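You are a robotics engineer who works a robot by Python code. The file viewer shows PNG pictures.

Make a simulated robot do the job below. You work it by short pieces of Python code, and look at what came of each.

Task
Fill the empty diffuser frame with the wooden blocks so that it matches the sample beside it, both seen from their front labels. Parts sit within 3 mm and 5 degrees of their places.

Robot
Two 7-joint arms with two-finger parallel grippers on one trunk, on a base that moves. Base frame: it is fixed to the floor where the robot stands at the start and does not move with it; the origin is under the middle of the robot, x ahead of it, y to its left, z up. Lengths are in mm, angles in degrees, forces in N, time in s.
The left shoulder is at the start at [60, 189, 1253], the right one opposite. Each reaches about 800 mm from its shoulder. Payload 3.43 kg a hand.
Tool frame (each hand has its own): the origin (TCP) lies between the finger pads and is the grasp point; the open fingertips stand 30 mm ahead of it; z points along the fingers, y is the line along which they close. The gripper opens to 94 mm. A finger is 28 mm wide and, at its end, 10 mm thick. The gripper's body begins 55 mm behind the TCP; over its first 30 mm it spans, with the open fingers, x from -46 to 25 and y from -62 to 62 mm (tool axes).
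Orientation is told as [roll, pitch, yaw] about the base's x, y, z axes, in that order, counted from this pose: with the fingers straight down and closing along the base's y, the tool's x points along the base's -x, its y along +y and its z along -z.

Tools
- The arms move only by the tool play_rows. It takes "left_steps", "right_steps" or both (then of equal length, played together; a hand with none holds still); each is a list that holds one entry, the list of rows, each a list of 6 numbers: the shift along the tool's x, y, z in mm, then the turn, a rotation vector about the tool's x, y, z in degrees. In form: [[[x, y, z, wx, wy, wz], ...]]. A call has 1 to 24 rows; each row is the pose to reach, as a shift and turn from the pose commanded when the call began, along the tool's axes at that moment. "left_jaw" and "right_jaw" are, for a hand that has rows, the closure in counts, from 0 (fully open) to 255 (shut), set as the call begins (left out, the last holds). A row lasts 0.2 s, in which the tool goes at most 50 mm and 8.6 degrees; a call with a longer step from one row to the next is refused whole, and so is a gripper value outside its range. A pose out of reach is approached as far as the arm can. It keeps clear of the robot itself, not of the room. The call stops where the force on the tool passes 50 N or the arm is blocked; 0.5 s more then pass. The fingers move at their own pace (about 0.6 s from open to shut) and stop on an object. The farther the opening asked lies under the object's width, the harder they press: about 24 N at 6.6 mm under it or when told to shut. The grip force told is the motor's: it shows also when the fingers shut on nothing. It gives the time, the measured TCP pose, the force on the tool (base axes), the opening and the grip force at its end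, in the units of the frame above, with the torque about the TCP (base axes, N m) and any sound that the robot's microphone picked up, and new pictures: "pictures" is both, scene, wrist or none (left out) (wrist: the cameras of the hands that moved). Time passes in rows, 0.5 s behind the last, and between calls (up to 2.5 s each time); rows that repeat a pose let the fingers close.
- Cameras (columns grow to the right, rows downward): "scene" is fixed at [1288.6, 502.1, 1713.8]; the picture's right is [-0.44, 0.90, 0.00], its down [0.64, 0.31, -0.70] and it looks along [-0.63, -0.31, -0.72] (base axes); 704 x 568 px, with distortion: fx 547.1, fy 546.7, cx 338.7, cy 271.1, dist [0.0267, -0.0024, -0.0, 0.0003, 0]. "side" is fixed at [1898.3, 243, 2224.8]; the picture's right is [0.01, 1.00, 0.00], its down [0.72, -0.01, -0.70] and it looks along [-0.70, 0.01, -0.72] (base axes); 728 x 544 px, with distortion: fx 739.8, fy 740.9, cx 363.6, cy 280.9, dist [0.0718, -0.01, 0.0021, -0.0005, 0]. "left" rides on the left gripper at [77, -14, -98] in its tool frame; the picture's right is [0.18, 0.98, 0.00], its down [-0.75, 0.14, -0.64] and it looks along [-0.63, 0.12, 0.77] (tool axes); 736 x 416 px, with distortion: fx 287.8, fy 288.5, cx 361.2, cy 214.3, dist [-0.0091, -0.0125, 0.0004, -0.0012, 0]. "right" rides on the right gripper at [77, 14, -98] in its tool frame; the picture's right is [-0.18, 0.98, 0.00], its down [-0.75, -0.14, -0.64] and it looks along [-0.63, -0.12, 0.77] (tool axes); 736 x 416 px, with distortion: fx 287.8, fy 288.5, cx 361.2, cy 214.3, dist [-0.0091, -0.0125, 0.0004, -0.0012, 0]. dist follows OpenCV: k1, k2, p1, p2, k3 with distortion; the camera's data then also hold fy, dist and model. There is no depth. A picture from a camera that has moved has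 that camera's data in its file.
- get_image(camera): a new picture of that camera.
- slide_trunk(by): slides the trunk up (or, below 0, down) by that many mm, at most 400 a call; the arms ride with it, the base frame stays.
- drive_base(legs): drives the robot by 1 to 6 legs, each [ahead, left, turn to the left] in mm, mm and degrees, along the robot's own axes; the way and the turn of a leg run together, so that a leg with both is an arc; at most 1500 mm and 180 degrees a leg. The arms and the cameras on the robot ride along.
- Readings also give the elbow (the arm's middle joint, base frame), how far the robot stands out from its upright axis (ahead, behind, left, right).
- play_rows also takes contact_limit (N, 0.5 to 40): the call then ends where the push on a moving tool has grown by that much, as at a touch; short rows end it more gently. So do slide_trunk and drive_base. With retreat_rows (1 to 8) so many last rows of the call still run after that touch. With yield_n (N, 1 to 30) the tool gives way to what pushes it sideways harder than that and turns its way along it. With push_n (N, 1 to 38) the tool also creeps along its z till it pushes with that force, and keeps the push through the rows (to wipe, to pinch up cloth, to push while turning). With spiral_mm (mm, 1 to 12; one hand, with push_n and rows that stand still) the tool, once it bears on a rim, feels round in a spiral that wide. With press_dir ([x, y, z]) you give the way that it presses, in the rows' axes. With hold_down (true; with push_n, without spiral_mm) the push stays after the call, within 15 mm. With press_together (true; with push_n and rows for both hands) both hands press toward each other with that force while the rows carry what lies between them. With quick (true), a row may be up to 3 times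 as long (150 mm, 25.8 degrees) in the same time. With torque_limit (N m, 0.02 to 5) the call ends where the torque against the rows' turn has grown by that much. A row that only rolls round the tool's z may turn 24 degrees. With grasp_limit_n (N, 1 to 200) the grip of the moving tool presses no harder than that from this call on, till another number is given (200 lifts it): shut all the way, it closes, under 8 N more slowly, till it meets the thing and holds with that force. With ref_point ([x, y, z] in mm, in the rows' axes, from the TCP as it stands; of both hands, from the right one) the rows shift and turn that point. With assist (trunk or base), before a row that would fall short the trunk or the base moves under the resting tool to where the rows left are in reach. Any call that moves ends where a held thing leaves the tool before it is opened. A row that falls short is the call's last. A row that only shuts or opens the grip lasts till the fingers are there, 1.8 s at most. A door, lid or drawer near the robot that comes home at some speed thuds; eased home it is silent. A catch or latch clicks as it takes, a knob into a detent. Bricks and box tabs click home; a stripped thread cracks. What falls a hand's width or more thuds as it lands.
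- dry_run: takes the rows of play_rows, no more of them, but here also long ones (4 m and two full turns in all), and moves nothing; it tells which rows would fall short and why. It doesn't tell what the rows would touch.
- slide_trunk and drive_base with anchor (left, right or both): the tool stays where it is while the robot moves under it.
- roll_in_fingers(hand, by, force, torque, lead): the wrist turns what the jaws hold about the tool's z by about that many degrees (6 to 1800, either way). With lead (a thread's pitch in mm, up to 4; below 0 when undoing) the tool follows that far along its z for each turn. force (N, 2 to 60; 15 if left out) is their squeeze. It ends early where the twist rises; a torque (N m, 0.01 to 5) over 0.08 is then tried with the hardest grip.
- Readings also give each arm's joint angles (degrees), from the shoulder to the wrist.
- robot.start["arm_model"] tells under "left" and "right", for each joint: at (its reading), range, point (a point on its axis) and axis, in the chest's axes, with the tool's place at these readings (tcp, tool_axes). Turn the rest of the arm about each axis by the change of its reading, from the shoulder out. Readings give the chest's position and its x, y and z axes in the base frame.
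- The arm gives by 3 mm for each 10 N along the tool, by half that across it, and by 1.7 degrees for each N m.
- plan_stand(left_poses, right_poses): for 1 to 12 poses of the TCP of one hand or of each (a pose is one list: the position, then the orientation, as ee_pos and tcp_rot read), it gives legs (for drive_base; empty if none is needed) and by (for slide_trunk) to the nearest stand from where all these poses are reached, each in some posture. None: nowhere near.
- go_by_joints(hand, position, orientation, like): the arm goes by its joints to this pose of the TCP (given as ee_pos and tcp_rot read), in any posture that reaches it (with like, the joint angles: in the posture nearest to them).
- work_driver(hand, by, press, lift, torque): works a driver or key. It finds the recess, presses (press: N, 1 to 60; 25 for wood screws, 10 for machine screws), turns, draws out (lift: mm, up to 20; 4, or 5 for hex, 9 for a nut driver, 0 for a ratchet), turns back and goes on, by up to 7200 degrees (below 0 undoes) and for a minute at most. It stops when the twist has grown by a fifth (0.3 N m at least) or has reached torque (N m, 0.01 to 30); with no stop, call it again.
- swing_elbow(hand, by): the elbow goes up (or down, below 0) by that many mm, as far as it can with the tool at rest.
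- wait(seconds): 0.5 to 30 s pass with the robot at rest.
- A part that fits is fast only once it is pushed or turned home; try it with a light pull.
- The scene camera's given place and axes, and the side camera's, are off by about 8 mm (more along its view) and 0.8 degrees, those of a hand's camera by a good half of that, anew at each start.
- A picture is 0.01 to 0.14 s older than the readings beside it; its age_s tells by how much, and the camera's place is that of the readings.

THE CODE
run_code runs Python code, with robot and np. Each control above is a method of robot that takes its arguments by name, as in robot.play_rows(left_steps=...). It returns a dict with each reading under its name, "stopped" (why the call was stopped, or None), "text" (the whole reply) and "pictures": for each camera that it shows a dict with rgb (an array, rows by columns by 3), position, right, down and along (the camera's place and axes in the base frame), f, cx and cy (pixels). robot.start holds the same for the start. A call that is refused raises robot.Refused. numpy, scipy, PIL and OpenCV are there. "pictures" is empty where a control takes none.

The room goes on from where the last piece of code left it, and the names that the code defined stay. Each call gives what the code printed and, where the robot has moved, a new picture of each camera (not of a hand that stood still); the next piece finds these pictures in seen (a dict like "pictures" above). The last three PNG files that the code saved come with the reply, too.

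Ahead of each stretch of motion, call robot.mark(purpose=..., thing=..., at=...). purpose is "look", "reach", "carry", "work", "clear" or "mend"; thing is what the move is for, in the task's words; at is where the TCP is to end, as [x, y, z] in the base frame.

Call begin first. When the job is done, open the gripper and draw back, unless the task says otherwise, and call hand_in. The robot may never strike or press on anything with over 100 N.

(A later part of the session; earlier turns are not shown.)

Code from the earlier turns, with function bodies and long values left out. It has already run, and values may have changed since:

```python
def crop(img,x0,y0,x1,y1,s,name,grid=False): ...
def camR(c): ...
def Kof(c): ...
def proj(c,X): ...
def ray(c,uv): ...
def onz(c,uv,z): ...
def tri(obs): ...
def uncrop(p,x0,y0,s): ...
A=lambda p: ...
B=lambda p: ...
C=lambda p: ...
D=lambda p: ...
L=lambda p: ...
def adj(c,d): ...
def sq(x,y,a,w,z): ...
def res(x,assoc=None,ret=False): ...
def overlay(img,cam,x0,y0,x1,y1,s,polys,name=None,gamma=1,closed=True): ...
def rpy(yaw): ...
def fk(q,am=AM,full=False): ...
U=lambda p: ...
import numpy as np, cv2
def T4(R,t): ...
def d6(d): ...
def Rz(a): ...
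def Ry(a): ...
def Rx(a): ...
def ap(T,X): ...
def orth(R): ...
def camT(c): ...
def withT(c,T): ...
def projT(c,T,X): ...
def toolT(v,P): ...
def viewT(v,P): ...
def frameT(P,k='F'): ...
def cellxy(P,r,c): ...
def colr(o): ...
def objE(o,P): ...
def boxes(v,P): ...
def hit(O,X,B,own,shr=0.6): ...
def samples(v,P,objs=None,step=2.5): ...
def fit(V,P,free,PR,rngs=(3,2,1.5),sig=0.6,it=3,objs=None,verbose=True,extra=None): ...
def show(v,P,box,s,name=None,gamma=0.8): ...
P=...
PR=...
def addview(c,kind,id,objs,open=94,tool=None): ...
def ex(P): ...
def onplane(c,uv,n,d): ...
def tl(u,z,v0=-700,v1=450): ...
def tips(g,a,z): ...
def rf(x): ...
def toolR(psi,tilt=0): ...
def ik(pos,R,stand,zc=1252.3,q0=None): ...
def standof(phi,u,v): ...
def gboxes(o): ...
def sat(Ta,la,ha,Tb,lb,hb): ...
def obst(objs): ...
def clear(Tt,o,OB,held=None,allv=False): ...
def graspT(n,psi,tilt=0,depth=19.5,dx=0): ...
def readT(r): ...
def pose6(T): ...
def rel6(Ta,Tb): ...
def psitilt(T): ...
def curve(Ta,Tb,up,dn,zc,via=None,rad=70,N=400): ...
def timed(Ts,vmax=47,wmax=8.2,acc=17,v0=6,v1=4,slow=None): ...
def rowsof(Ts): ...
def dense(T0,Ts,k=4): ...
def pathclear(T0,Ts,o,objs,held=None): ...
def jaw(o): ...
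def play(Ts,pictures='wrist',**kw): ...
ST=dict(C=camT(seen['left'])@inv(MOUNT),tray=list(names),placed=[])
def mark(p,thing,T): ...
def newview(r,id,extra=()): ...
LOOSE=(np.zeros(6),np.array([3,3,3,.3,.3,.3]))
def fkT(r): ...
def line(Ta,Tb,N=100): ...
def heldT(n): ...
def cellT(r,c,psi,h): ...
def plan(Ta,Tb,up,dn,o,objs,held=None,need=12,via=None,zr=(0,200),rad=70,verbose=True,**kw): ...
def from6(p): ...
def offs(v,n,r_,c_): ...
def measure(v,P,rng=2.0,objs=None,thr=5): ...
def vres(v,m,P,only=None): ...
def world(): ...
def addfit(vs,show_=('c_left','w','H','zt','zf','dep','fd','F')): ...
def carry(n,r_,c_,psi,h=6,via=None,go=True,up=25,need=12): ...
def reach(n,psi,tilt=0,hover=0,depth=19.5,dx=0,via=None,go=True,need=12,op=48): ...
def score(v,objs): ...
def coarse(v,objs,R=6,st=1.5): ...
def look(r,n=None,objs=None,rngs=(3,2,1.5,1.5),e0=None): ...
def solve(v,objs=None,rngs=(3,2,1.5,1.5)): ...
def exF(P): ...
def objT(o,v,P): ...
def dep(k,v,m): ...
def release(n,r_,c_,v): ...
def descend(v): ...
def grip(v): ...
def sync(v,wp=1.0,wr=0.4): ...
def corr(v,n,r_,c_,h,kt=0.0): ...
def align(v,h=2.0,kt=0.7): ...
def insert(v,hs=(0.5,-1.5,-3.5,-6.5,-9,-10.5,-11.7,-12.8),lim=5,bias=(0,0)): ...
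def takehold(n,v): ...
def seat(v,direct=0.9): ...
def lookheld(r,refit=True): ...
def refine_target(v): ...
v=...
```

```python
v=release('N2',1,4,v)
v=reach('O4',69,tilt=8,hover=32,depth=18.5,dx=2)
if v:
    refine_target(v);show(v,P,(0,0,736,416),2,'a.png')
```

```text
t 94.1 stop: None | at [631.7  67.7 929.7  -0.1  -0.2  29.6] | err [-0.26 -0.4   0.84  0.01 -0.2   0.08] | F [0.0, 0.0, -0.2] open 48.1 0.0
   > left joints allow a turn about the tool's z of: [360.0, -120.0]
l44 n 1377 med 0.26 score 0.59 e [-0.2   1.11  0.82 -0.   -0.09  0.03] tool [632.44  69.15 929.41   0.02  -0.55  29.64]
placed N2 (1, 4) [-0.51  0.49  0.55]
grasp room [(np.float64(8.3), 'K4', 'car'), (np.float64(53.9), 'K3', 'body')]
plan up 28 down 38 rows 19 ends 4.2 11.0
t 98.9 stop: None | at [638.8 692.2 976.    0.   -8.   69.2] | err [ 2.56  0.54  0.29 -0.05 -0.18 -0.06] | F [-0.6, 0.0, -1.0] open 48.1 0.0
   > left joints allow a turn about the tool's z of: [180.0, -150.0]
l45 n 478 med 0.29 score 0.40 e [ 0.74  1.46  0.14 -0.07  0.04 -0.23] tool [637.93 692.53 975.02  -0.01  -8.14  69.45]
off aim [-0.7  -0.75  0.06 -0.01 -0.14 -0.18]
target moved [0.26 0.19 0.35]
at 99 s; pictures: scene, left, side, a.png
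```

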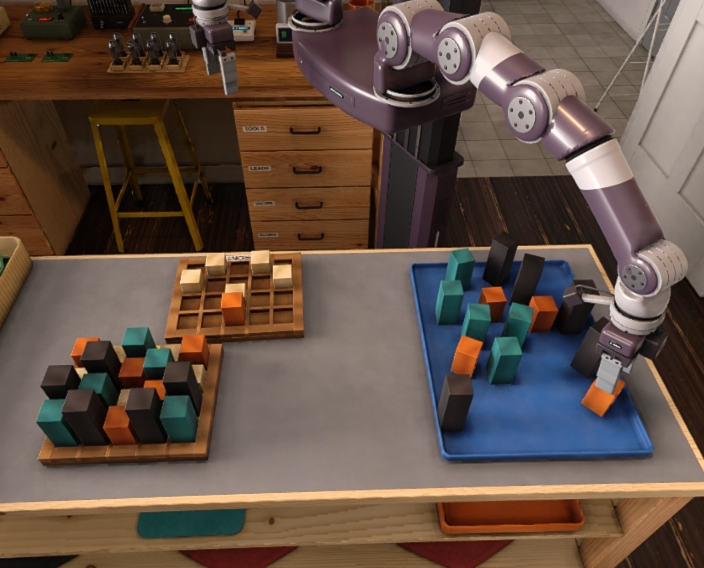

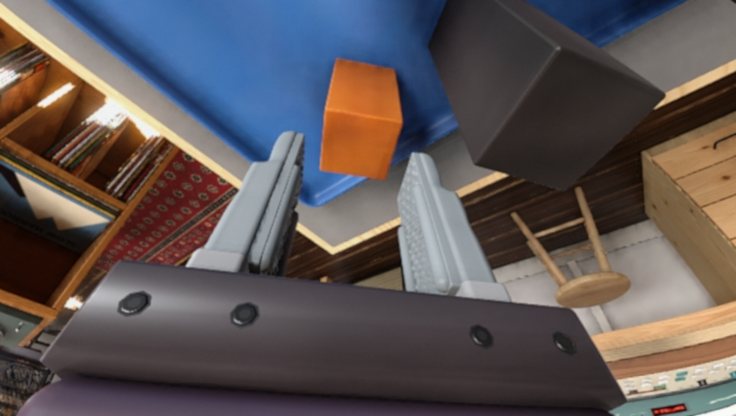

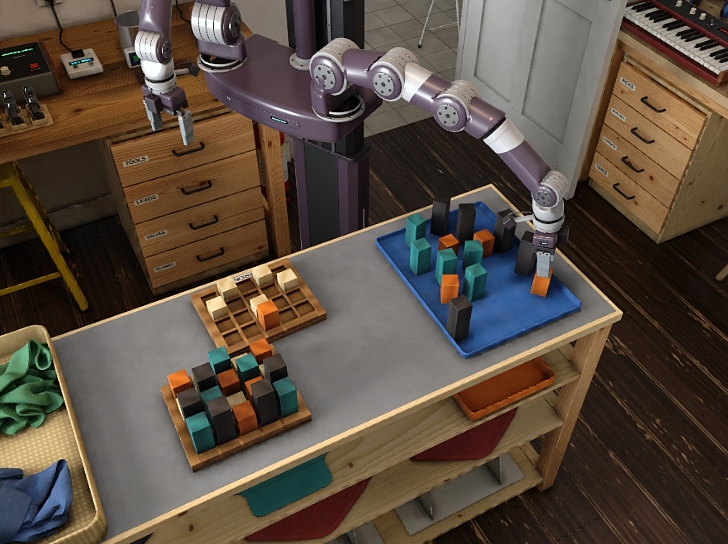

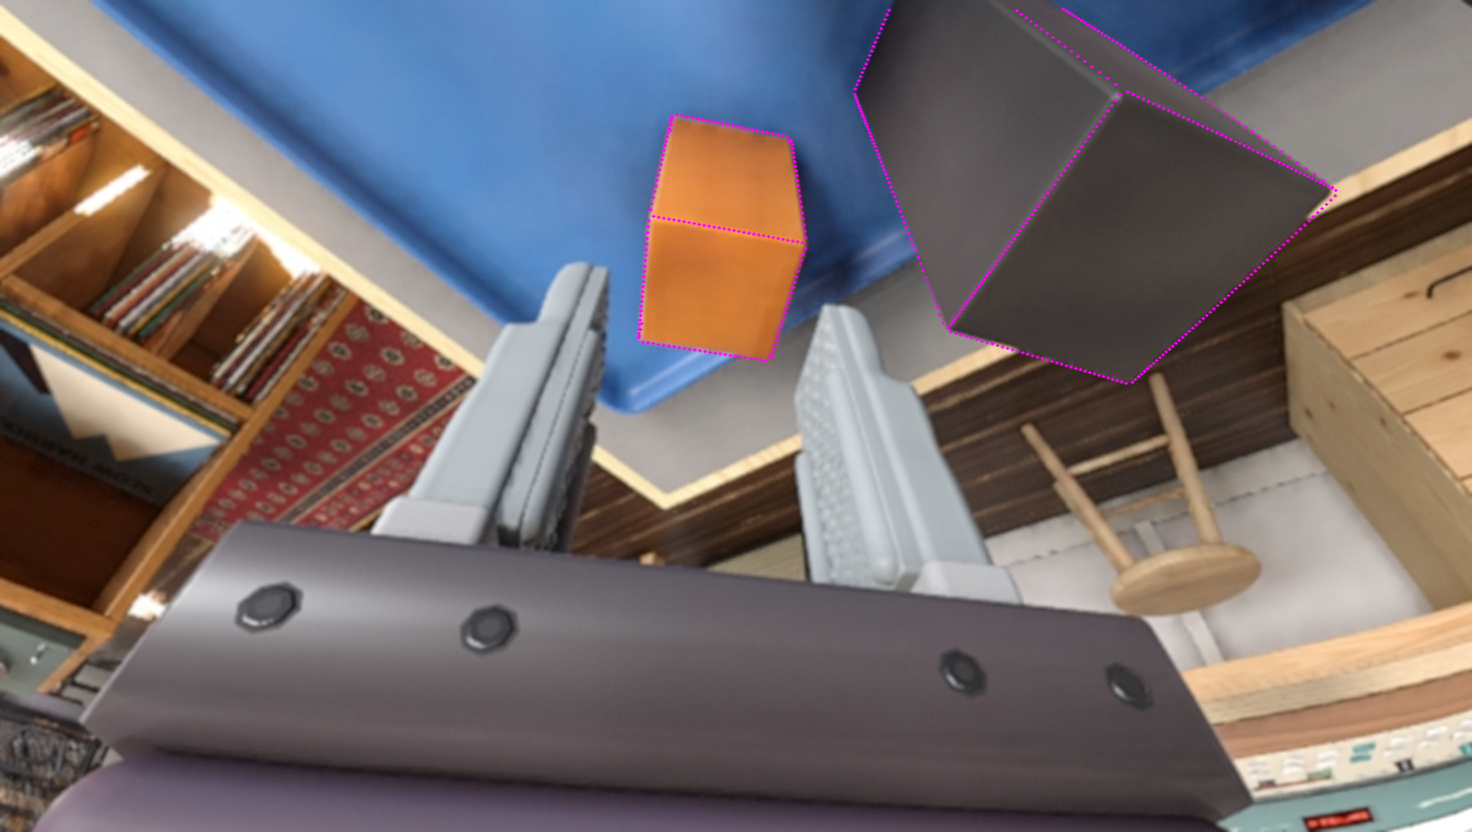

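```python
def pickplace(v,r_,c_,psi,via=None,h=11,desc=True,need=12):
    n=ST['G'][0]
    if desc: v=descend(v)
    assert ST['r']['stopped'] is None
    v=grip(v);ST['vg']=v
    v=carry(n,r_,c_,psi,h=h,via=via,need=need)
    if v:
        show(v,P,(0,0,736,416),2,'a.png')
        if ST['r']['stopped'] is None and v['q']<0.42 and np.abs(offs(v,*ST['cell'])[0][:2]).max()<4.5: v=seat(v)
        else: print('NOT SEATING')
    return v
ST['seated']=False
v=pickplace(v,2,3,29.5)
```

```text
t 99.9 stop: None | at [636.6 690.9 943.5   0.1  -7.9  69.2] | err [ 1.1  -1.35  0.01 -0.11 -0.05 -0.01] | F [0.2, -0.3, -1.0] open 48.1 0.2
   > left joints allow a turn about the tool's z of: [180.0, -160.0]
l46 n 428 med 0.18 score 0.29 e [-0.38  1.68  0.4  -0.19 -0.05  0.12] tool [636.94 691.96 942.64   0.07  -8.13  69.32]
off aim [ 0.49  0.18  0.27 -0.03 -0.13  0.29]
t 100.7 stop: None | at [636.8 690.9 943.2   0.1  -7.9  69.2] | err [ 1.31 -1.39 -0.25 -0.06 -0.01 -0.01] | F [-0.5, 0.8, 0.9] open 37.0 23.7
   > left joints allow a turn about the tool's z of: [180.0, -160.0]
moved in grip [ 0.   -0.24 -0.49  0.01  0.05  0.  ]
held O4 [ 0.26 -0.17 -0.12 -0.08 -0.02  0.11] bottom in tool [ 7.75 -0.47 75.73]
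room when seated [(np.float64(4.501548111797856), 'N5p', 'tip'), (np.float64(10.657802152470875), 'O5p', 'tip')] tilt 8.1
plan up 85 down 10 rows 20 ends 8.7 8.1
t 105.8 stop: None | at [694.7  48.8 975.4   0.1  -8.3  29.4] | err [ 1.24 -1.47 -0.61  0.1  -0.28  0.12] | F [-0.3, -0.7, 0.3] open 37.0 24.2
   > left joints allow a turn about the tool's z of: [270.0, -100.0]
l48 n 929 med 0.18 score 0.66 e [-0.17  1.41  0.05  0.06 -0.02  0.06] tool [694.82  49.97 974.71   0.04  -8.35  29.4 ]
in hand [ 0.26 -0.17 -0.12 -0.08 -0.02  0.11] -> [ 0.16 -0.12 -0.05 -0.   -0.29  0.14]
OFFSET [ 0.82 -0.37 10.47 -0.02 -0.56  0.1 ]
t 108.5 stop: stopped in row 10 (left hand): the force on the tool changed by as much as was asked; the commanded pose now lies on the row's line, as far along as the tool got | at [693.2  49.1 954.9   0.   -8.3  29.4] | err [-0.36 -1.84  2.53  0.07 -0.39  0.07] | F [1.0, 0.4, -0.3] open 37.0 23.9
   > left joints allow a turn about the tool's z of: [280.0, -100.0]
   > stopped in row 10 (left hand): the force on the tool changed by as much as was asked; the commanded pose now lies on the row's line, as far along as the tool got
l49 n 964 med 0.19 score 0.65 e [-1.2   0.49  0.75 -0.01  0.01 -0.06] tool [693.66  49.19 954.04   0.07  -8.43  29.39]
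OFFSET [ -0.46  -0.44 -10.2    0.01  -0.64   0.09]
SEATED [-0.01, -0.05, 0.01]
at 108 s; pictures: scene, left, side, a.png
```

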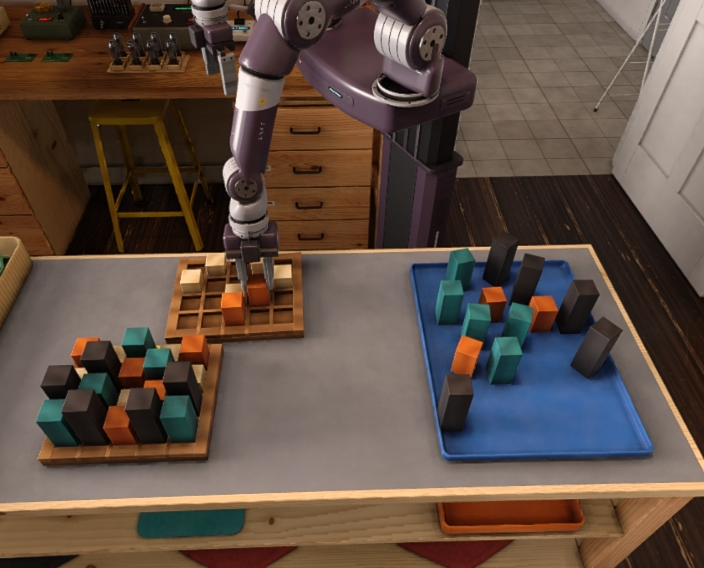

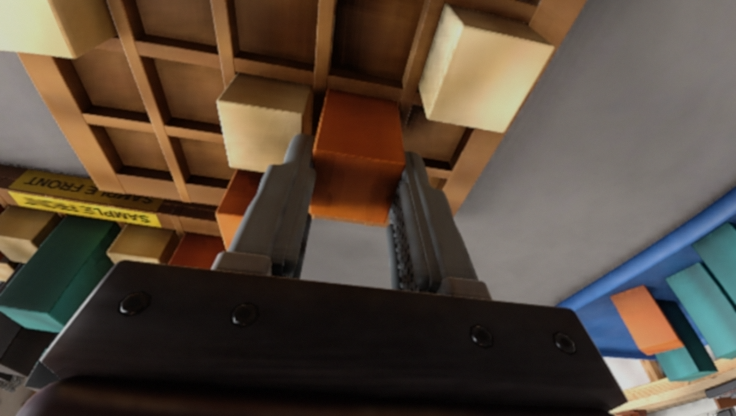

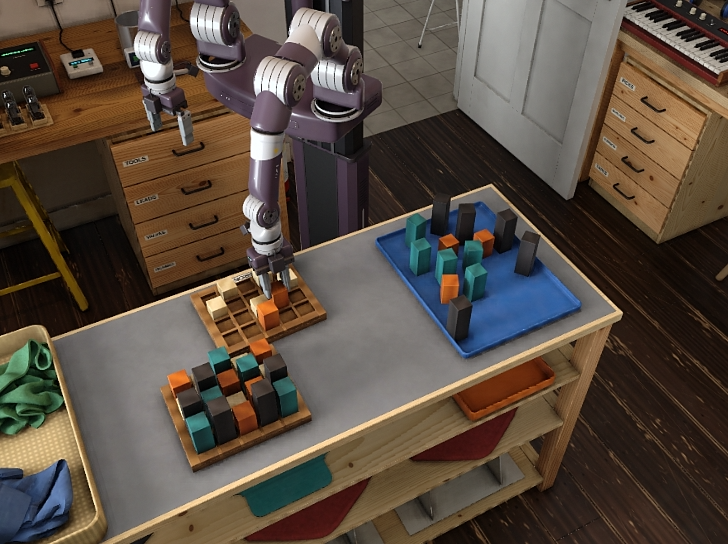

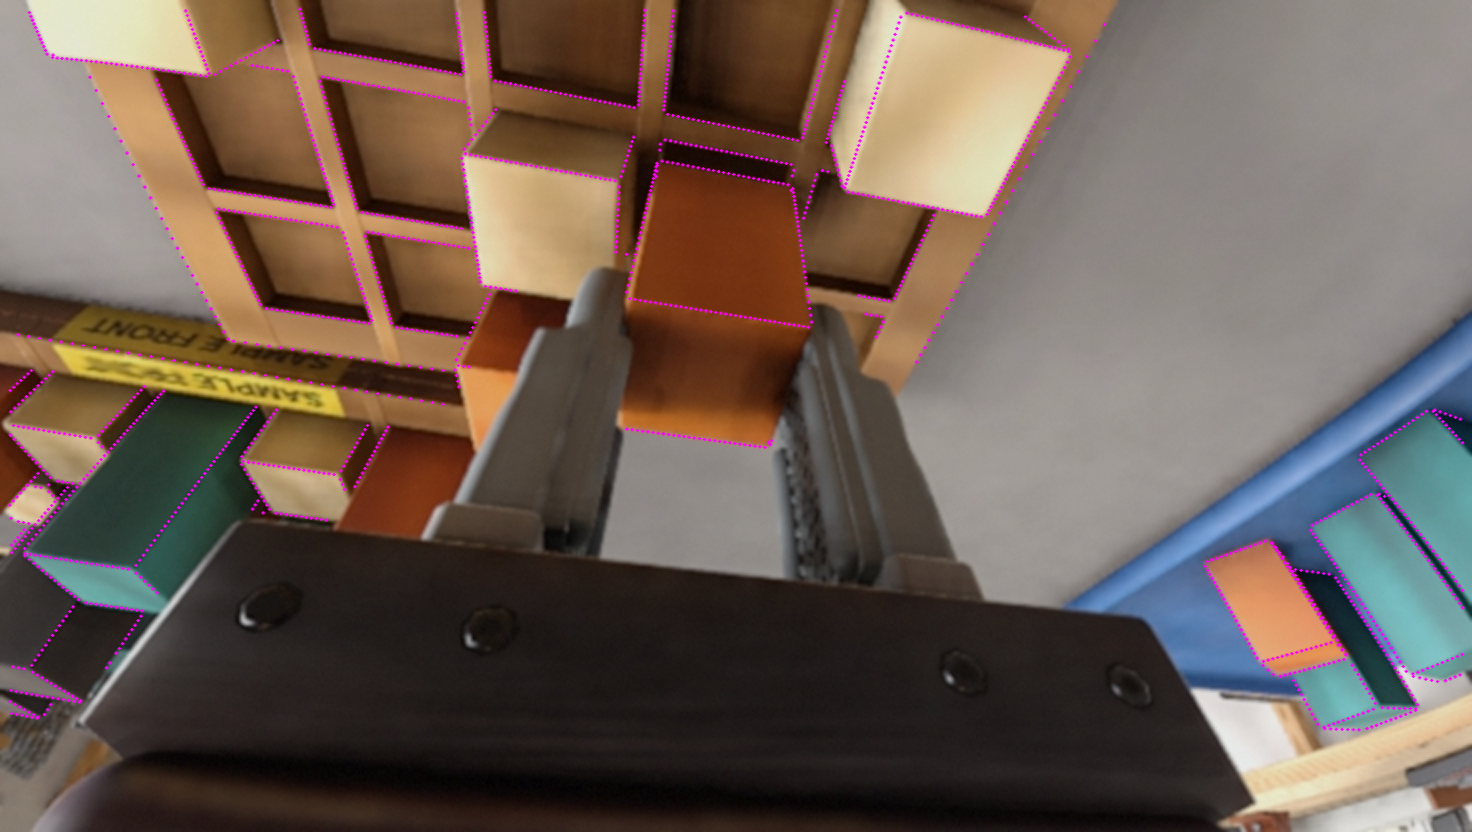

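```python
v=release('O4',2,3,v)
v=reach('O1',29,hover=34,need=15)
if v:
    refine_target(v);show(v,P,(0,0,736,416),2,'a.png')
```

```text
t 109.0 stop: None | at [692.8  49.4 955.    0.1  -8.3  29.4] | err [-1.26 -0.67  0.6   0.08 -0.35  0.07] | F [0.3, 0.1, 0.0] open 48.1 0.0
   > left joints allow a turn about the tool's z of: [280.0, -100.0]
l50 n 1504 med 0.22 score 0.57 e [-1.17  0.46  0.73 -0.01 -0.02 -0.03] tool [693.27  49.55 954.09   0.08  -8.42  29.37]
placed O4 (2, 3) [-0.6  -0.18  0.21]
grasp room [(np.float64(9.3), 'K2', 'car'), (np.float64(21.2), 'T2', 'fin')]
plan up 28 down 23 rows 15 ends 4.2 11.5
t 112.8 stop: None | at [525.3 474.7 977.1   0.1   0.   28.7] | err [-0.22  0.7   0.56  0.03 -0.01  0.03] | F [-0.2, 0.4, 0.4] open 48.1 0.1
   > left joints allow a turn about the tool's z of: [140.0, -190.0]
l51 n 976 med 0.36 score 0.37 e [ 0.62 -0.56 -0.13  0.04 -0.13  0.32] tool [524.83 474.43 976.96  -0.01  -0.14  28.48]
off aim [ 0.48  0.16 -0.69  0.01 -0.14  0.29]
target moved [-0.41  0.02  0.12]
at 113 s; pictures: scene, left, side, a.png
```

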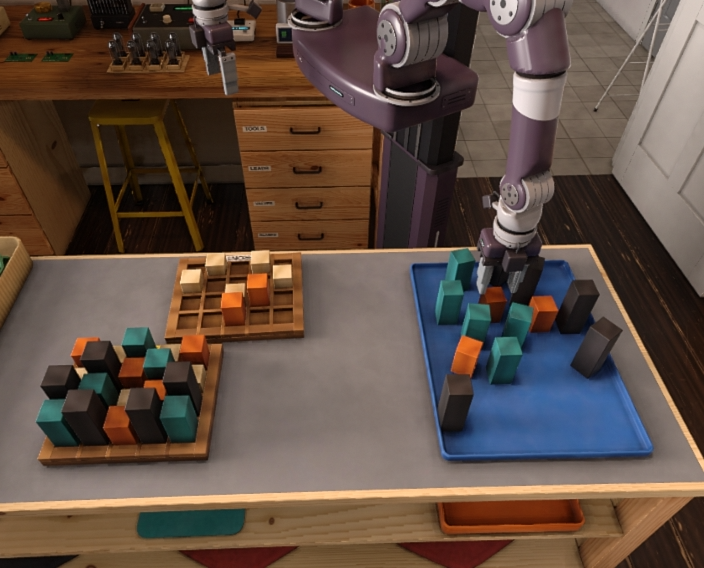

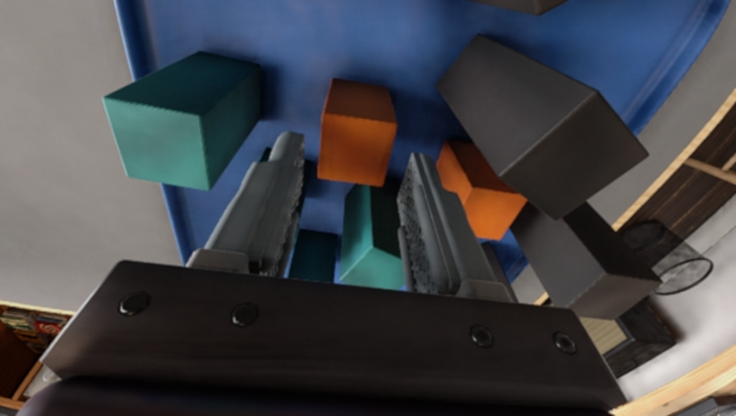

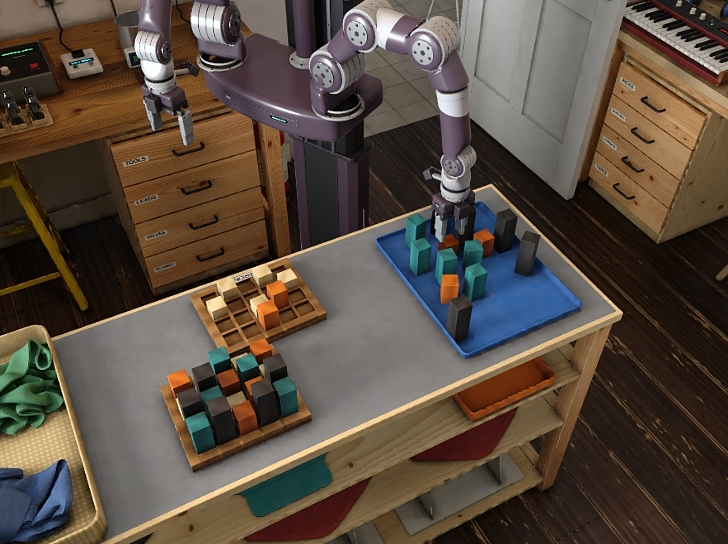

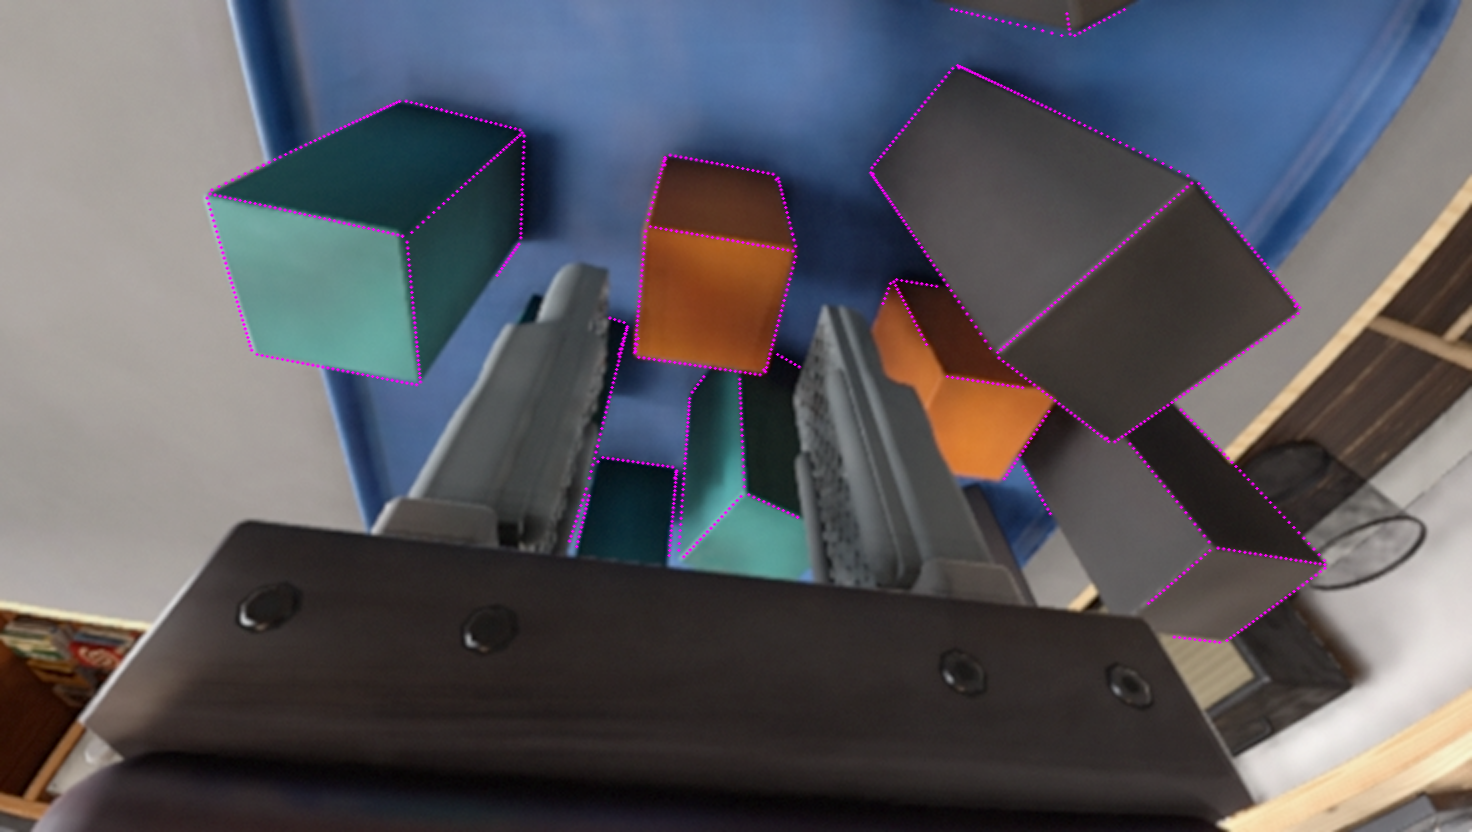

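```python
addfit([v]);ST['seated']=False
v=pickplace(v,1,2,29.5,need=14)
```

```text
sc0 2568 med|r| 0.18; sd0 1953 med|r| 0.14; l0 864 med|r| 0.26; l1 1075 med|r| 0.21; l2b 1210 med|r| 0.24; l3 773 med|r| 0.23; l5 1583 med|r| 0.21; l9 1171 med|r| 0.28; l15 481 med|r| 0.23; l18 1968 med|r| 0.19; l31 894 med|r| 0.29; l51 1004 med|r| 0.29; 
c_left [ 2.89  1.98  7.05  0.25 -0.01  0.32]; w [37.65  0.4 ]; H [ 39.76  64.68  89.57 114.62]; zt [867.11]; zf [888.3]; dep [10.38]; fd [45.86 39.03 38.6  39.11]; F [699.48   0.03  29.45]
t 114.3 stop: None | at [525.2 474.7 941.2   0.1   0.2  29.2] | err [ 0.11  1.04 -1.86  0.05 -0.    0.16] | F [0.8, -0.3, 0.2] open 48.1 0.1
   > left joints allow a turn about the tool's z of: [140.0, -200.0]
l52 n 1027 med 0.28 score 0.31 e [-0.09 -0.37 -0.72 -0.02 -0.04  0.16] tool [525.55 475.35 941.15   0.09  -0.05  29.07]
off aim [-0.69  0.49  1.14 -0.09 -0.05 -0.18]
t 115.4 stop: None | at [526.1 474.7 941.6  -0.    0.3  29.2] | err [ 0.73 -0.08 -0.8   0.06  0.18  0.17] | F [0.1, 0.2, 0.7] open 37.2 24.6
   > left joints allow a turn about the tool's z of: [140.0, -200.0]
moved in grip [ 0.04 -0.79  0.18 -0.01  0.09 -0.04]
held O1 [-0.27 -0.13  0.06  0.11 -0.18  0.09] bottom in tool [ 0.88 -0.43 73.8 ]
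room when seated [(np.float64(9.240734206634365), 'O4p', 'fin'), (np.float64(11.09645701324536), 'N5p', 'tip')] tilt -0.2
plan up 70 down 70 rows 18 ends 12.0 7.8
t 119.8 stop: None | at [679.1 -12.  974.6   0.1   0.3  29.2] | err [ 0.71 -0.37  1.31  0.05  0.01 -0.1 ] | F [-0.5, 0.3, -0.7] open 37.2 23.8
   > left joints allow a turn about the tool's z of: [230.0, -110.0]
l54 n 1021 med 0.24 score 0.57 e [ 1.35  0.98  0.67  0.12 -0.09  0.13] tool [679.37 -10.47 973.74  -0.07   0.14  29.14]
in hand [-0.27 -0.13  0.06  0.11 -0.18  0.09] -> [-0.26 -0.23 -0.01 -0.   -0.22  0.12]
OFFSET [-0.8   0.13 11.57 -0.18 -0.12 -0.19]
t 122.6 stop: stopped in row 10 (left hand): the force on the tool changed by as much as was asked; the commanded pose now lies on the row's line, as far along as the tool got | at [679.2 -10.8 952.7   0.    0.2  29.2] | err [-1.83 -0.27  4.21  0.02 -0.16 -0.36] | F [0.4, -0.5, 0.4] open 37.2 24.5
   > left joints allow a turn about the tool's z of: [230.0, -110.0]
   > stopped in row 10 (left hand): the force on the tool changed by as much as was asked; the commanded pose now lies on the row's line, as far along as the tool got
l55 n 1054 med 0.27 score 0.53 e [-1.15  0.18  1.34  0.16  0.02  0.01] tool [680.1   -9.56 951.58  -0.14   0.08  29.15]
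OFFSET [  0.37   0.48 -10.58  -0.24  -0.17  -0.18]
SEATED [-0.06, -0.04, -0.03]
at 123 s; pictures: scene, left, side, a.png
```

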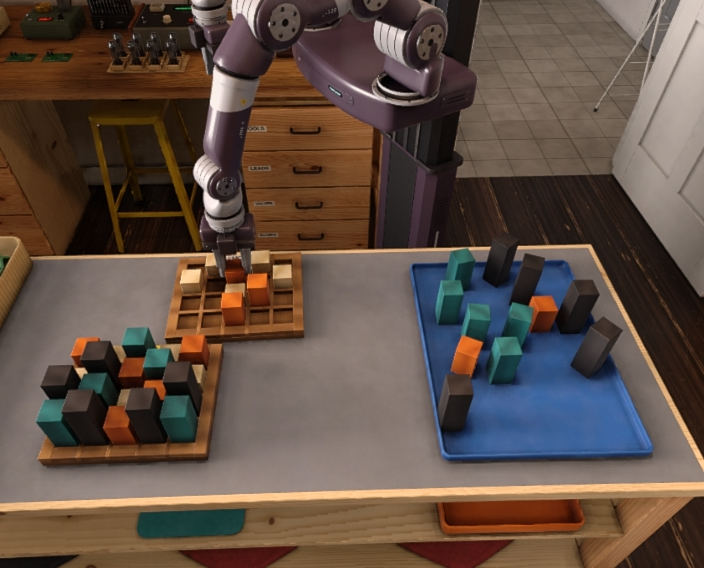

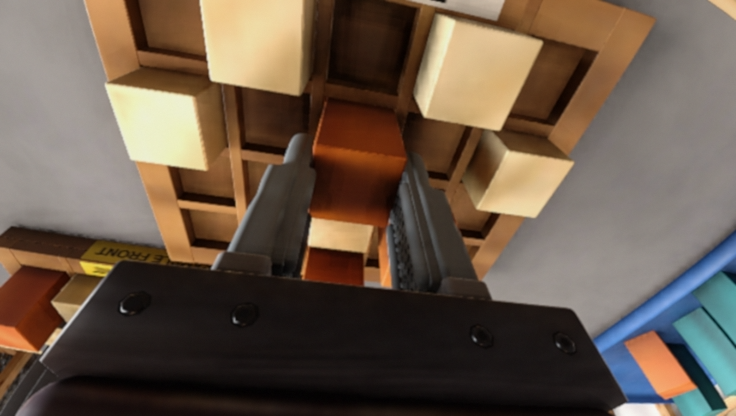

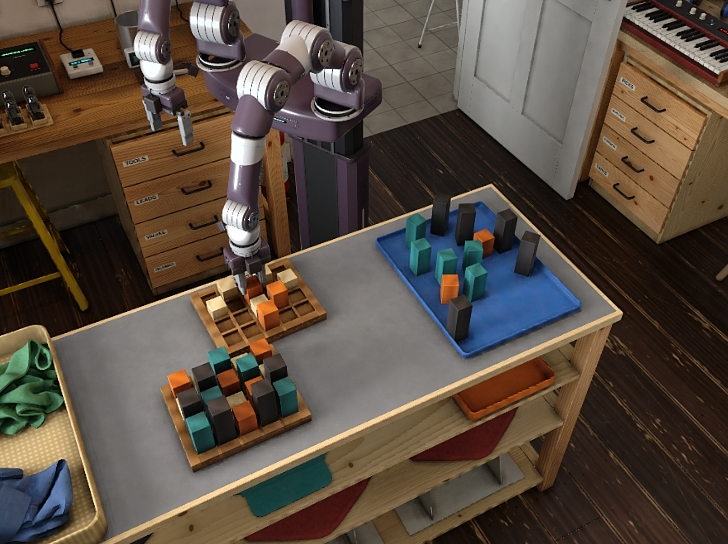

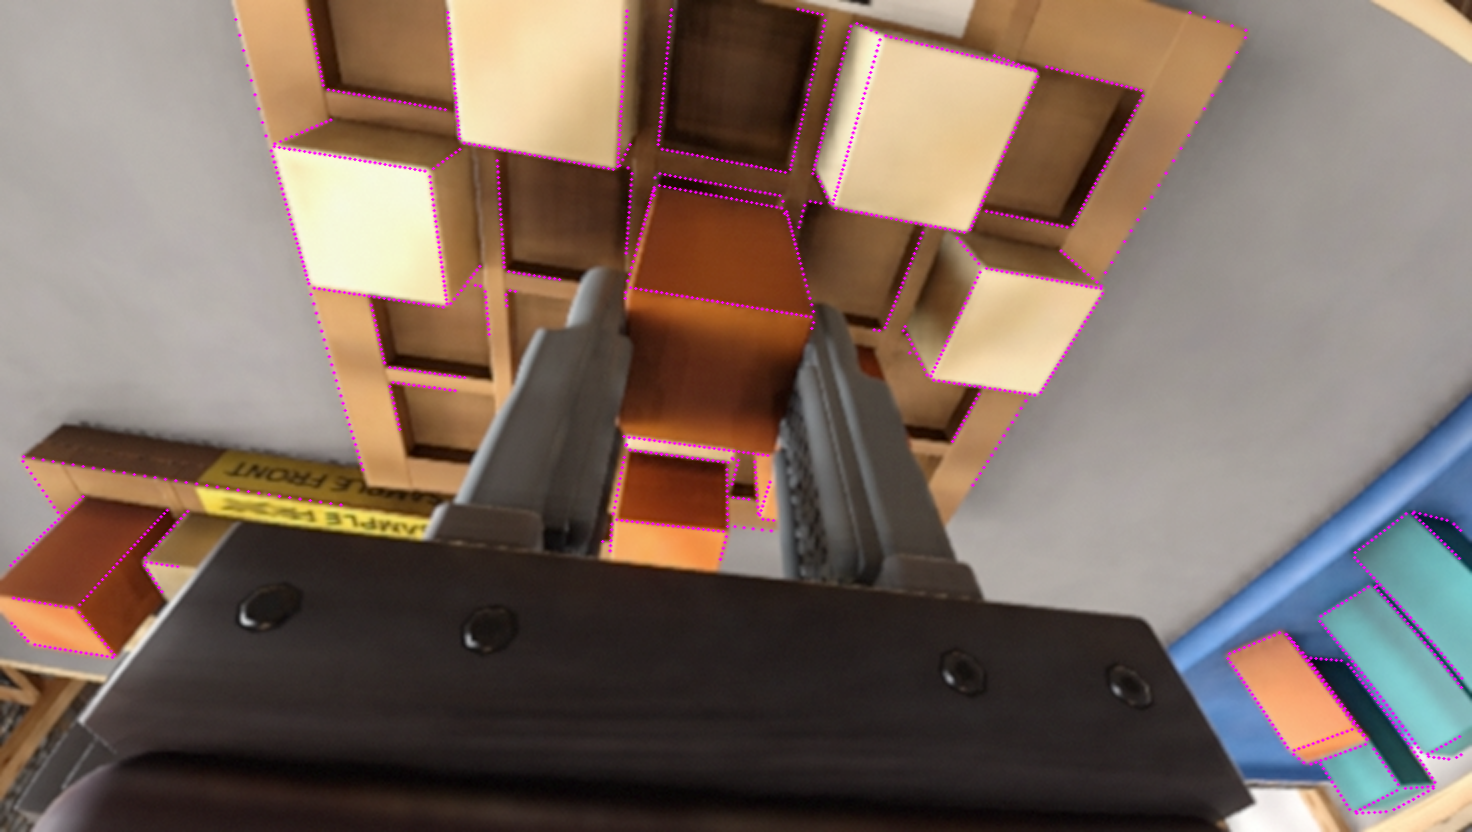

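```python
v=release('O1',1,2,v);ST['seated']=False
v=reach('T2',27,op=52)
if v:
    refine_target(v);show(v,P,(0,0,736,416),2,'b.png')
    d=rel6(graspT(*ST['G']),toolT(v,P))
    if np.abs(d[:3]).max()<3.5: v=pickplace(v,3,0,29.5,desc=False)
```

```text
t 123.4 stop: None | at [679.3 -11.1 952.6  -0.    0.3  29.2] | err [-0.82 -1.08  1.29  0.07 -0.12 -0.36] | F [-0.3, 0.5, 0.6] open 48.1 0.1
   > left joints allow a turn about the tool's z of: [230.0, -110.0]
l56 n 1410 med 0.26 score 0.52 e [-1.08  0.18  1.43  0.09 -0.04 -0.02] tool [680.14  -9.96 951.44  -0.03   0.06  29.18]
placed O1 (1, 2) [-0.06  0.74  0.28]
grasp room [(np.float64(22.4), 'T3', 'fin'), (np.float64(31.5), 'T1', 'fin')]
plan up 28 down 32 rows 14 ends 5.2 5.4
t 126.6 stop: None | at [564.7 402.2 967.9  -0.2   0.2  24.8] | err [-0.36  0.75  0.92 -0.11  0.12  0.02] | F [0.5, 0.0, 0.1] open 52.0 0.0
   > left joints allow a turn about the tool's z of: [150.0, -350.0]
l57 n 1103 med 0.32 score 0.37 e [-0.39  0.17  0.78  0.02 -0.19  0.02] tool [565.17 401.27 967.33  -0.13  -0.07  24.79]
off aim [-0.37  1.   -0.15  0.13 -0.07 -0.  ]
target moved [ 0.07 -0.   -0.29]
t 127.9 stop: None | at [564.2 402.1 968.1  -0.2   0.2  24.8] | err [-0.87  0.71  1.05 -0.11  0.1   0.07] | F [-1.1, 0.1, -0.7] open 36.9 24.3
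   > left joints allow a turn about the tool's z of: [150.0, -350.0]
moved in grip [ 0.44  0.23 -0.1  -0.01  0.02 -0.05]
held T2 [-0.11 -0.08 -0.02 -0.06 -0.04 -0.02] bottom in tool [  0.07  -0.38 100.36]
room when seated [(np.float64(32.17039481220868), 'O5p', 'fin'), (np.float64(33.14072173048901), 'sT02', 'tip')] tilt 0.0
plan up 25 down 40 rows 16 ends 12 11.0
t 131.5 stop: None | at [803.2 -47.2 998.7  -0.1  -0.1  29.6] | err [ 1.6  -2.1  -0.76 -0.07 -0.21  0.25] | F [-0.1, 0.0, -0.8] open 36.9 24.0
   > left joints allow a turn about the tool's z of: [220.0, -110.0]
l59 n 976 med 0.32 score 0.55 e [ 1.15  1.71 -0.16  0.15 -0.26  0.13] tool [804.06 -46.85 999.05  -0.22  -0.49  29.6 ]
in hand [-0.11 -0.08 -0.02 -0.06 -0.04 -0.02] -> [ 0.14 -0.07  0.01 -0.06 -0.22 -0.14]
OFFSET [ 0.28 -1.28 10.42 -0.15 -0.65  0.01]
t 132.2 stop: None | at [803.6 -45.7 990.7  -0.1  -0.1  29.6] | err [ 0.4  -0.73 -1.55 -0.07 -0.21  0.31] | F [-0.4, -0.7, -0.4] open 36.9 24.1
   > left joints allow a turn about the tool's z of: [220.0, -110.0]
l60 n 975 med 0.34 score 0.54 e [ 0.5   0.29 -0.98  0.12 -0.27  0.17] tool [803.18 -45.42 991.67  -0.19  -0.5   29.6 ]
OFFSET [ 0.22  0.45  3.04 -0.12 -0.66  0.01]
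t 134.7 stop: stopped in row 9 (left hand): the force on the tool changed by as much as was asked; the commanded pose now lies on the row's line, as far along as the tool got | at [803.  -47.3 977.1  -0.1  -0.1  29.6] | err [ 2.23 -2.02  2.12 -0.04 -0.3   0.19] | F [0.4, -0.3, 0.7] open 36.9 24.3
   > left joints allow a turn about the tool's z of: [220.0, -110.0]
   > stopped in row 9 (left hand): the force on the tool changed by as much as was asked; the commanded pose now lies on the row's line, as far along as the tool got
l61 n 994 med 0.38 score 0.51 e [ 1.48  2.1  -0.39  0.2  -0.11  0.04] tool [803.15 -46.14 978.91  -0.24  -0.44  29.61]
OFFSET [-0.26 -0.25 -9.72 -0.17 -0.59  0.02]
SEATED [0.01, -0.02, 0.0]
at 135 s; pictures: scene, left, side, b.png, a.png
```

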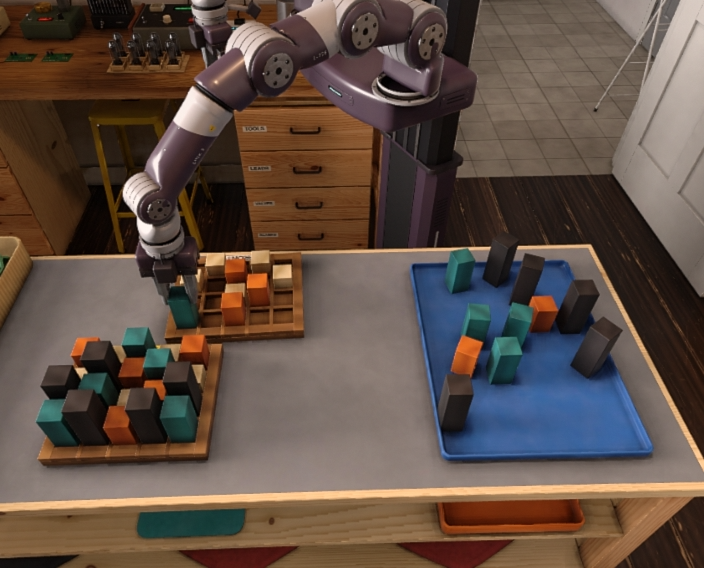

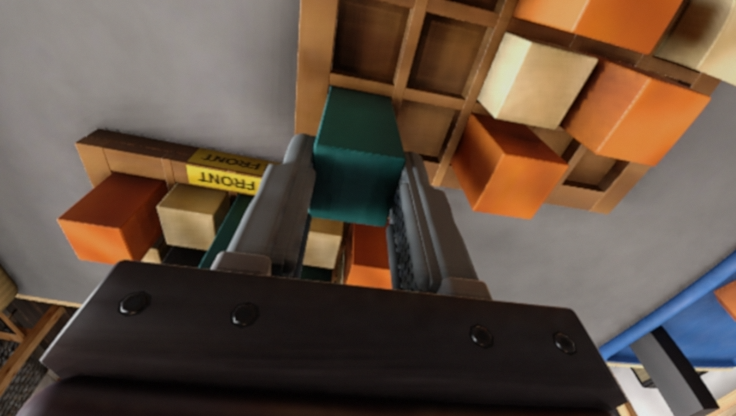

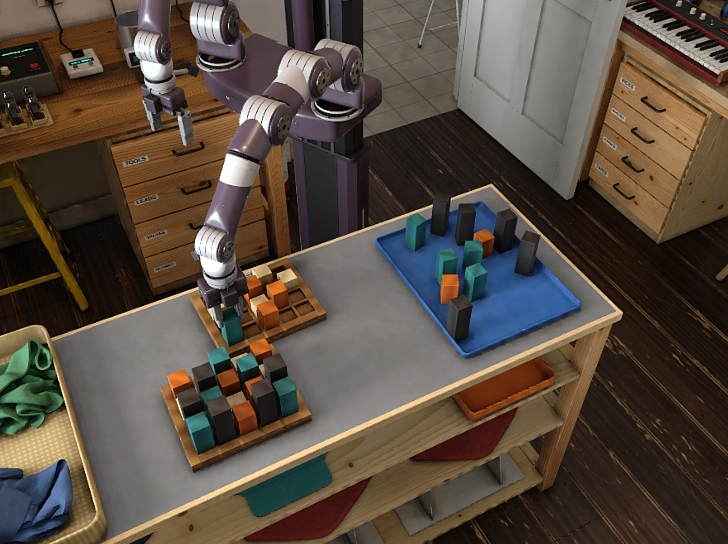

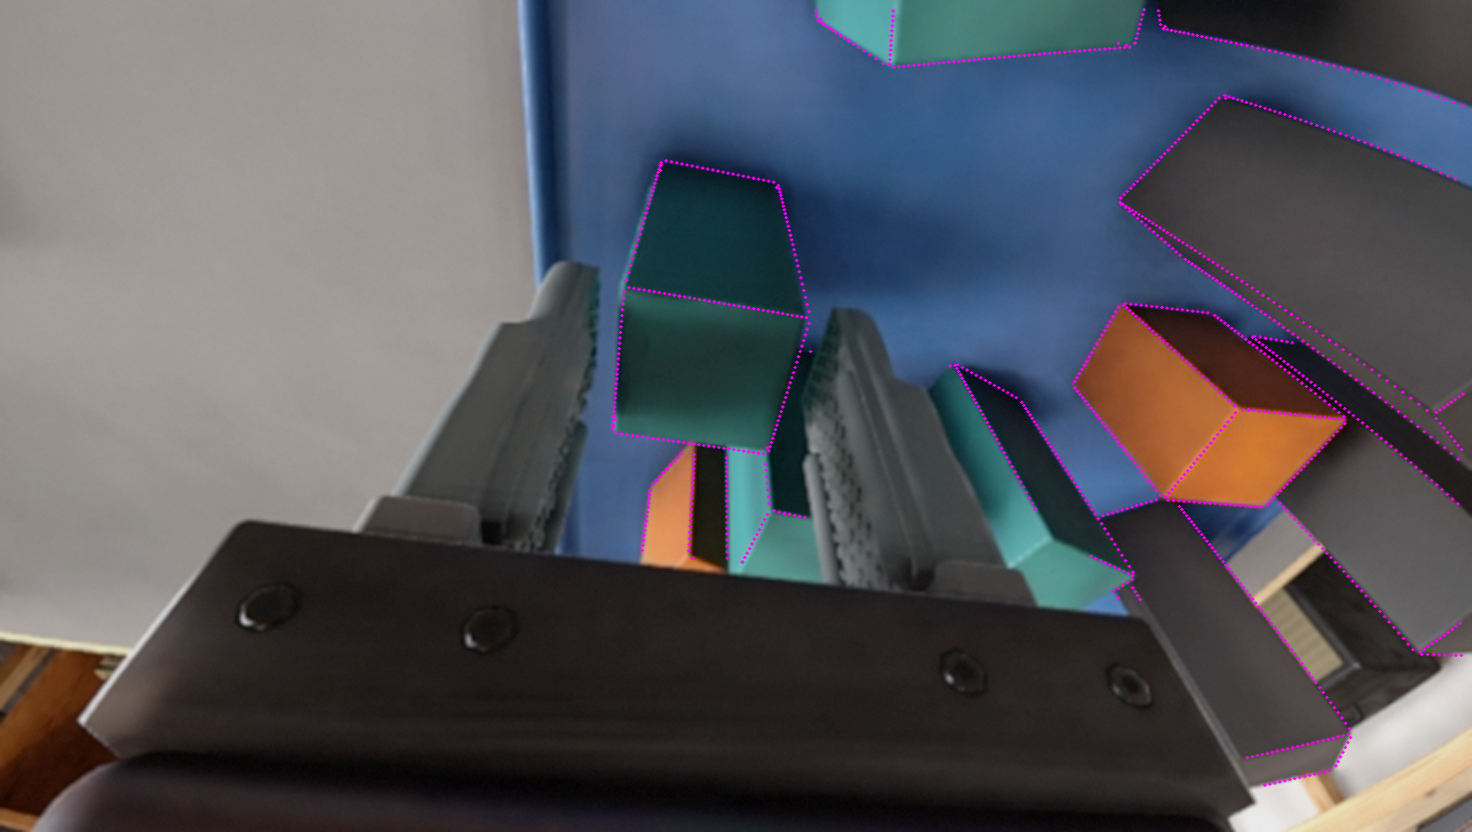

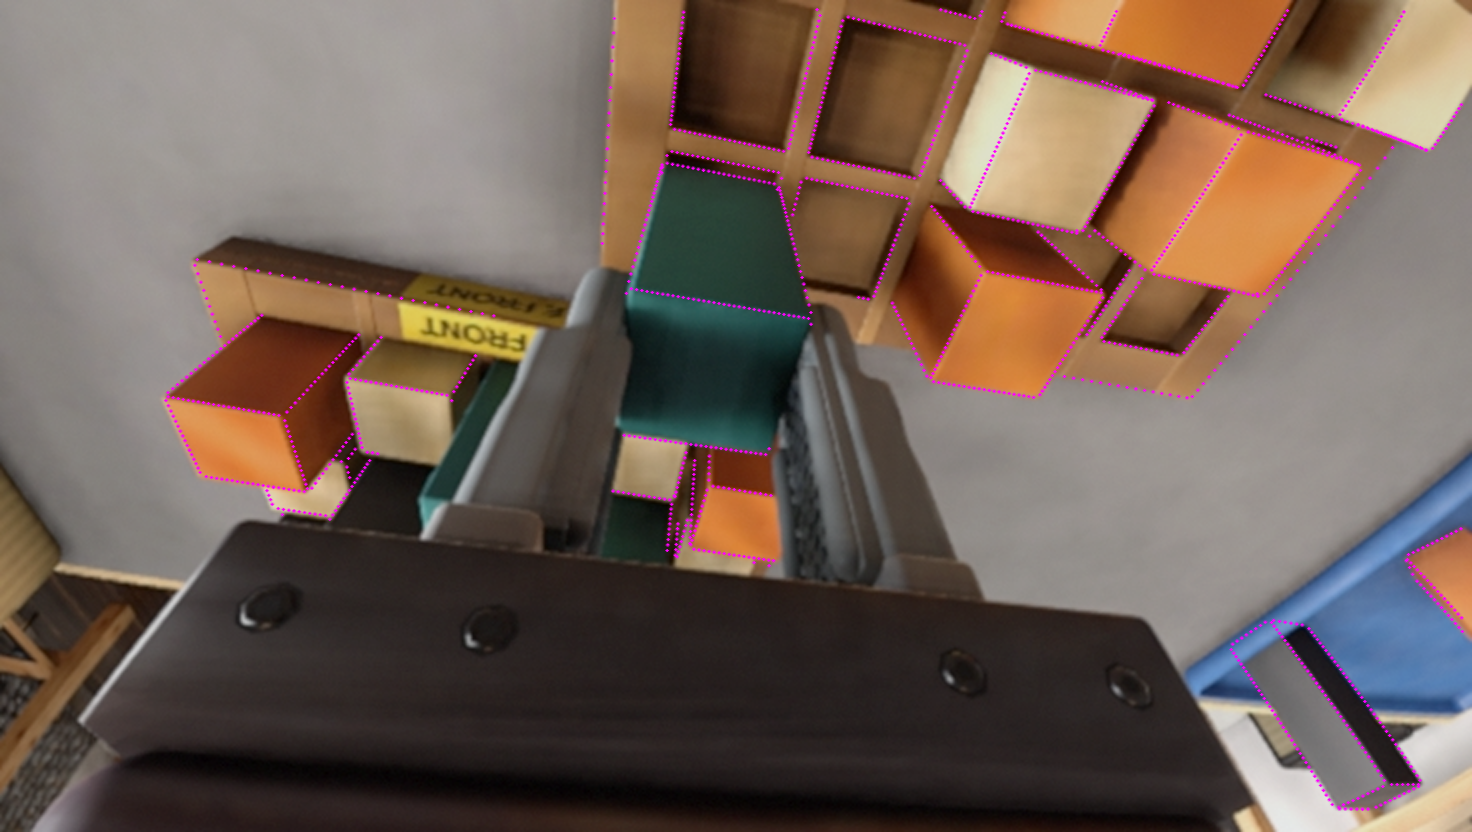

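```python
VF=[]
def frame_refit(vs):
    VF.extend(vs);del VF[:-7]
    ks=['e_'+w['id'] for w in VF]
    fit(VF,P,ks+ST['placed'],{**{o:(np.zeros(3),np.array([.6,.6,.8])) for o in ST['placed']},**{k:LOOSE for k in ks}},rngs=(2,1.5),objs=['F']+ST['placed'],it=2)
vold=v
v=release('T2',3,0,v);ST['seated']=False
frame_refit([vold,v]);print({o:P[o].round(1).tolist() for o in ST['placed']})
def fetch(n,psi,r_,c_,pp=29.5,via=None,via2=None,hover=0,op=52,**kw):
    v=reach(n,psi,op=op,hover=hover,via=via,**kw)
    if v:
        refine_target(v);show(v,P,(0,0,736,416),2,'b.png')
        G=graspT(*ST['G']);G[2,3]+=hover;d=rel6(G,toolT(v,P))
        if ST['r']['stopped'] is None and v['q']<0.5 and np.abs(d[:3]).max()<(5 if hover else 3.5): v=pickplace(v,r_,c_,pp,desc=hover>0,via=via2)
        else: print('WAIT',d)
    return v
v=fetch('T1',41,2,1)
```

```text
t 135.2 stop: None | at [802.7 -47.1 976.8  -0.1  -0.1  29.6] | err [ 2.12 -0.77 -0.73  0.   -0.25  0.19] | F [-0.6, -0.1, -0.1] open 48.2 0.1
   > left joints allow a turn about the tool's z of: [220.0, -110.0]
l62 n 1334 med 0.36 score 0.47 e [1.32 2.   0.01 0.08 0.   0.04] tool [803.13 -45.82 978.16  -0.08  -0.27  29.61]
placed T2 (3, 0) [-0.24  0.05  0.01]
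l61 1012 med|r| 0.20; l62 1143 med|r| 0.21; 
{'N1p': [0.0, 0.0, 0.0], 'N3p': [0.0, 0.0, 0.0], 'O5p': [-0.4, -0.4, -0.2], 'N5p': [-0.4, 0.1, 0.1], 'N4p': [0.0, 0.0, 0.0], 'N2p': [-0.2, -0.0, 0.3], 'O4p': [-0.4, -0.1, -0.2], 'O1p': [0.5, 0.8, -0.2], 'T2p': [-0.1, 0.1, 0.0]}
grasp room [(np.float64(16.5), 'K1', 'fin'), (np.float64(32.0), 'K2', 'body')]
plan up 28 down 32 rows 17 ends 4.6 5.4
t 139.2 stop: None | at [474.9 394.5 968.6   0.    0.   40.2] | err [ 1.64  0.9   0.66  0.01  0.04 -0.26] | F [-0.2, -0.2, -0.4] open 52.0 0.1
   > left joints allow a turn about the tool's z of: [320.0, -340.0]
l63 n 460 med 0.22 score 0.35 e [ 0.09 -0.37 -0.21 -0.08 -0.03  0.01] tool [475.22 393.79 968.06   0.09   0.    40.11]
off aim [-1.74 -0.75 -0.87 -0.09  0.    0.26]
target moved [ 0.11 -0.19 -0.01]
t 140.9 stop: None | at [474.6 394.  968.6  -0.    0.2  40.5] | err [3.23 0.41 2.33 0.02 0.06 0.  ] | F [0.2, 0.0, -0.3] open 36.9 23.7
   > left joints allow a turn about the tool's z of: [320.0, -340.0]
moved in grip [ 0.8   0.2   0.27  0.01 -0.   -0.08]
held T1 [-1.04 -0.23 -0.05  0.09 -0.15 -0.01] bottom in tool [  1.98  -0.53 100.77]
room when seated [(np.float64(8.702619417954661), 'T2p', 'fin'), (np.float64(10.000038173054875), 'O5p', 'tip')] tilt -0.1
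plan up 25 down 40 rows 16 ends 12 7.9
t 145.1 stop: None | at [ 742.5  -28.  1000.    -0.1    0.1   29.6] | err [ 0.44 -0.78 -0.7  -0.16 -0.13  0.21] | F [-0.6, -0.9, -0.2] open 36.9 24.1
   > left joints allow a turn about the tool's z of: [230.0, -110.0]
l65 n 998 med 0.35 score 0.50 e [-0.03  1.45  0.28  0.08  0.04  0.02] tool [743.39 -26.59 999.08  -0.24   0.04  29.65]
in hand [-1.04 -0.23 -0.05  0.09 -0.15 -0.01] -> [-0.89 -0.24  0.03  0.03 -0.17  0.11]
OFFSET [ 0.32  0.11 10.1  -0.36 -0.11  0.31]
t 147.9 stop: stopped in row 10 (left hand): the force on the tool changed by as much as was asked; the commanded pose now lies on the row's line, as far along as the tool got | at [743.3 -27.1 979.8  -0.2   0.1  29.1] | err [-0.35  0.53  1.15 -0.14 -0.09 -0.01] | F [-0.5, -0.9, 0.0] open 36.9 24.0
   > left joints allow a turn about the tool's z of: [230.0, -110.0]
   > stopped in row 10 (left hand): the force on the tool changed by as much as was asked; the commanded pose now lies on the row's line, as far along as the tool got
l66 n 1059 med 0.34 score 0.46 e [ 0.07  0.08 -0.42  0.19 -0.08  0.02] tool [742.9  -26.71 978.73  -0.33  -0.04  29.19]
OFFSET [ -0.03   0.11 -10.25  -0.44  -0.19  -0.16]
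SEATED [-0.03, -0.06, 0.03]
at 148 s; pictures: scene, left, side, b.png, a.png
```

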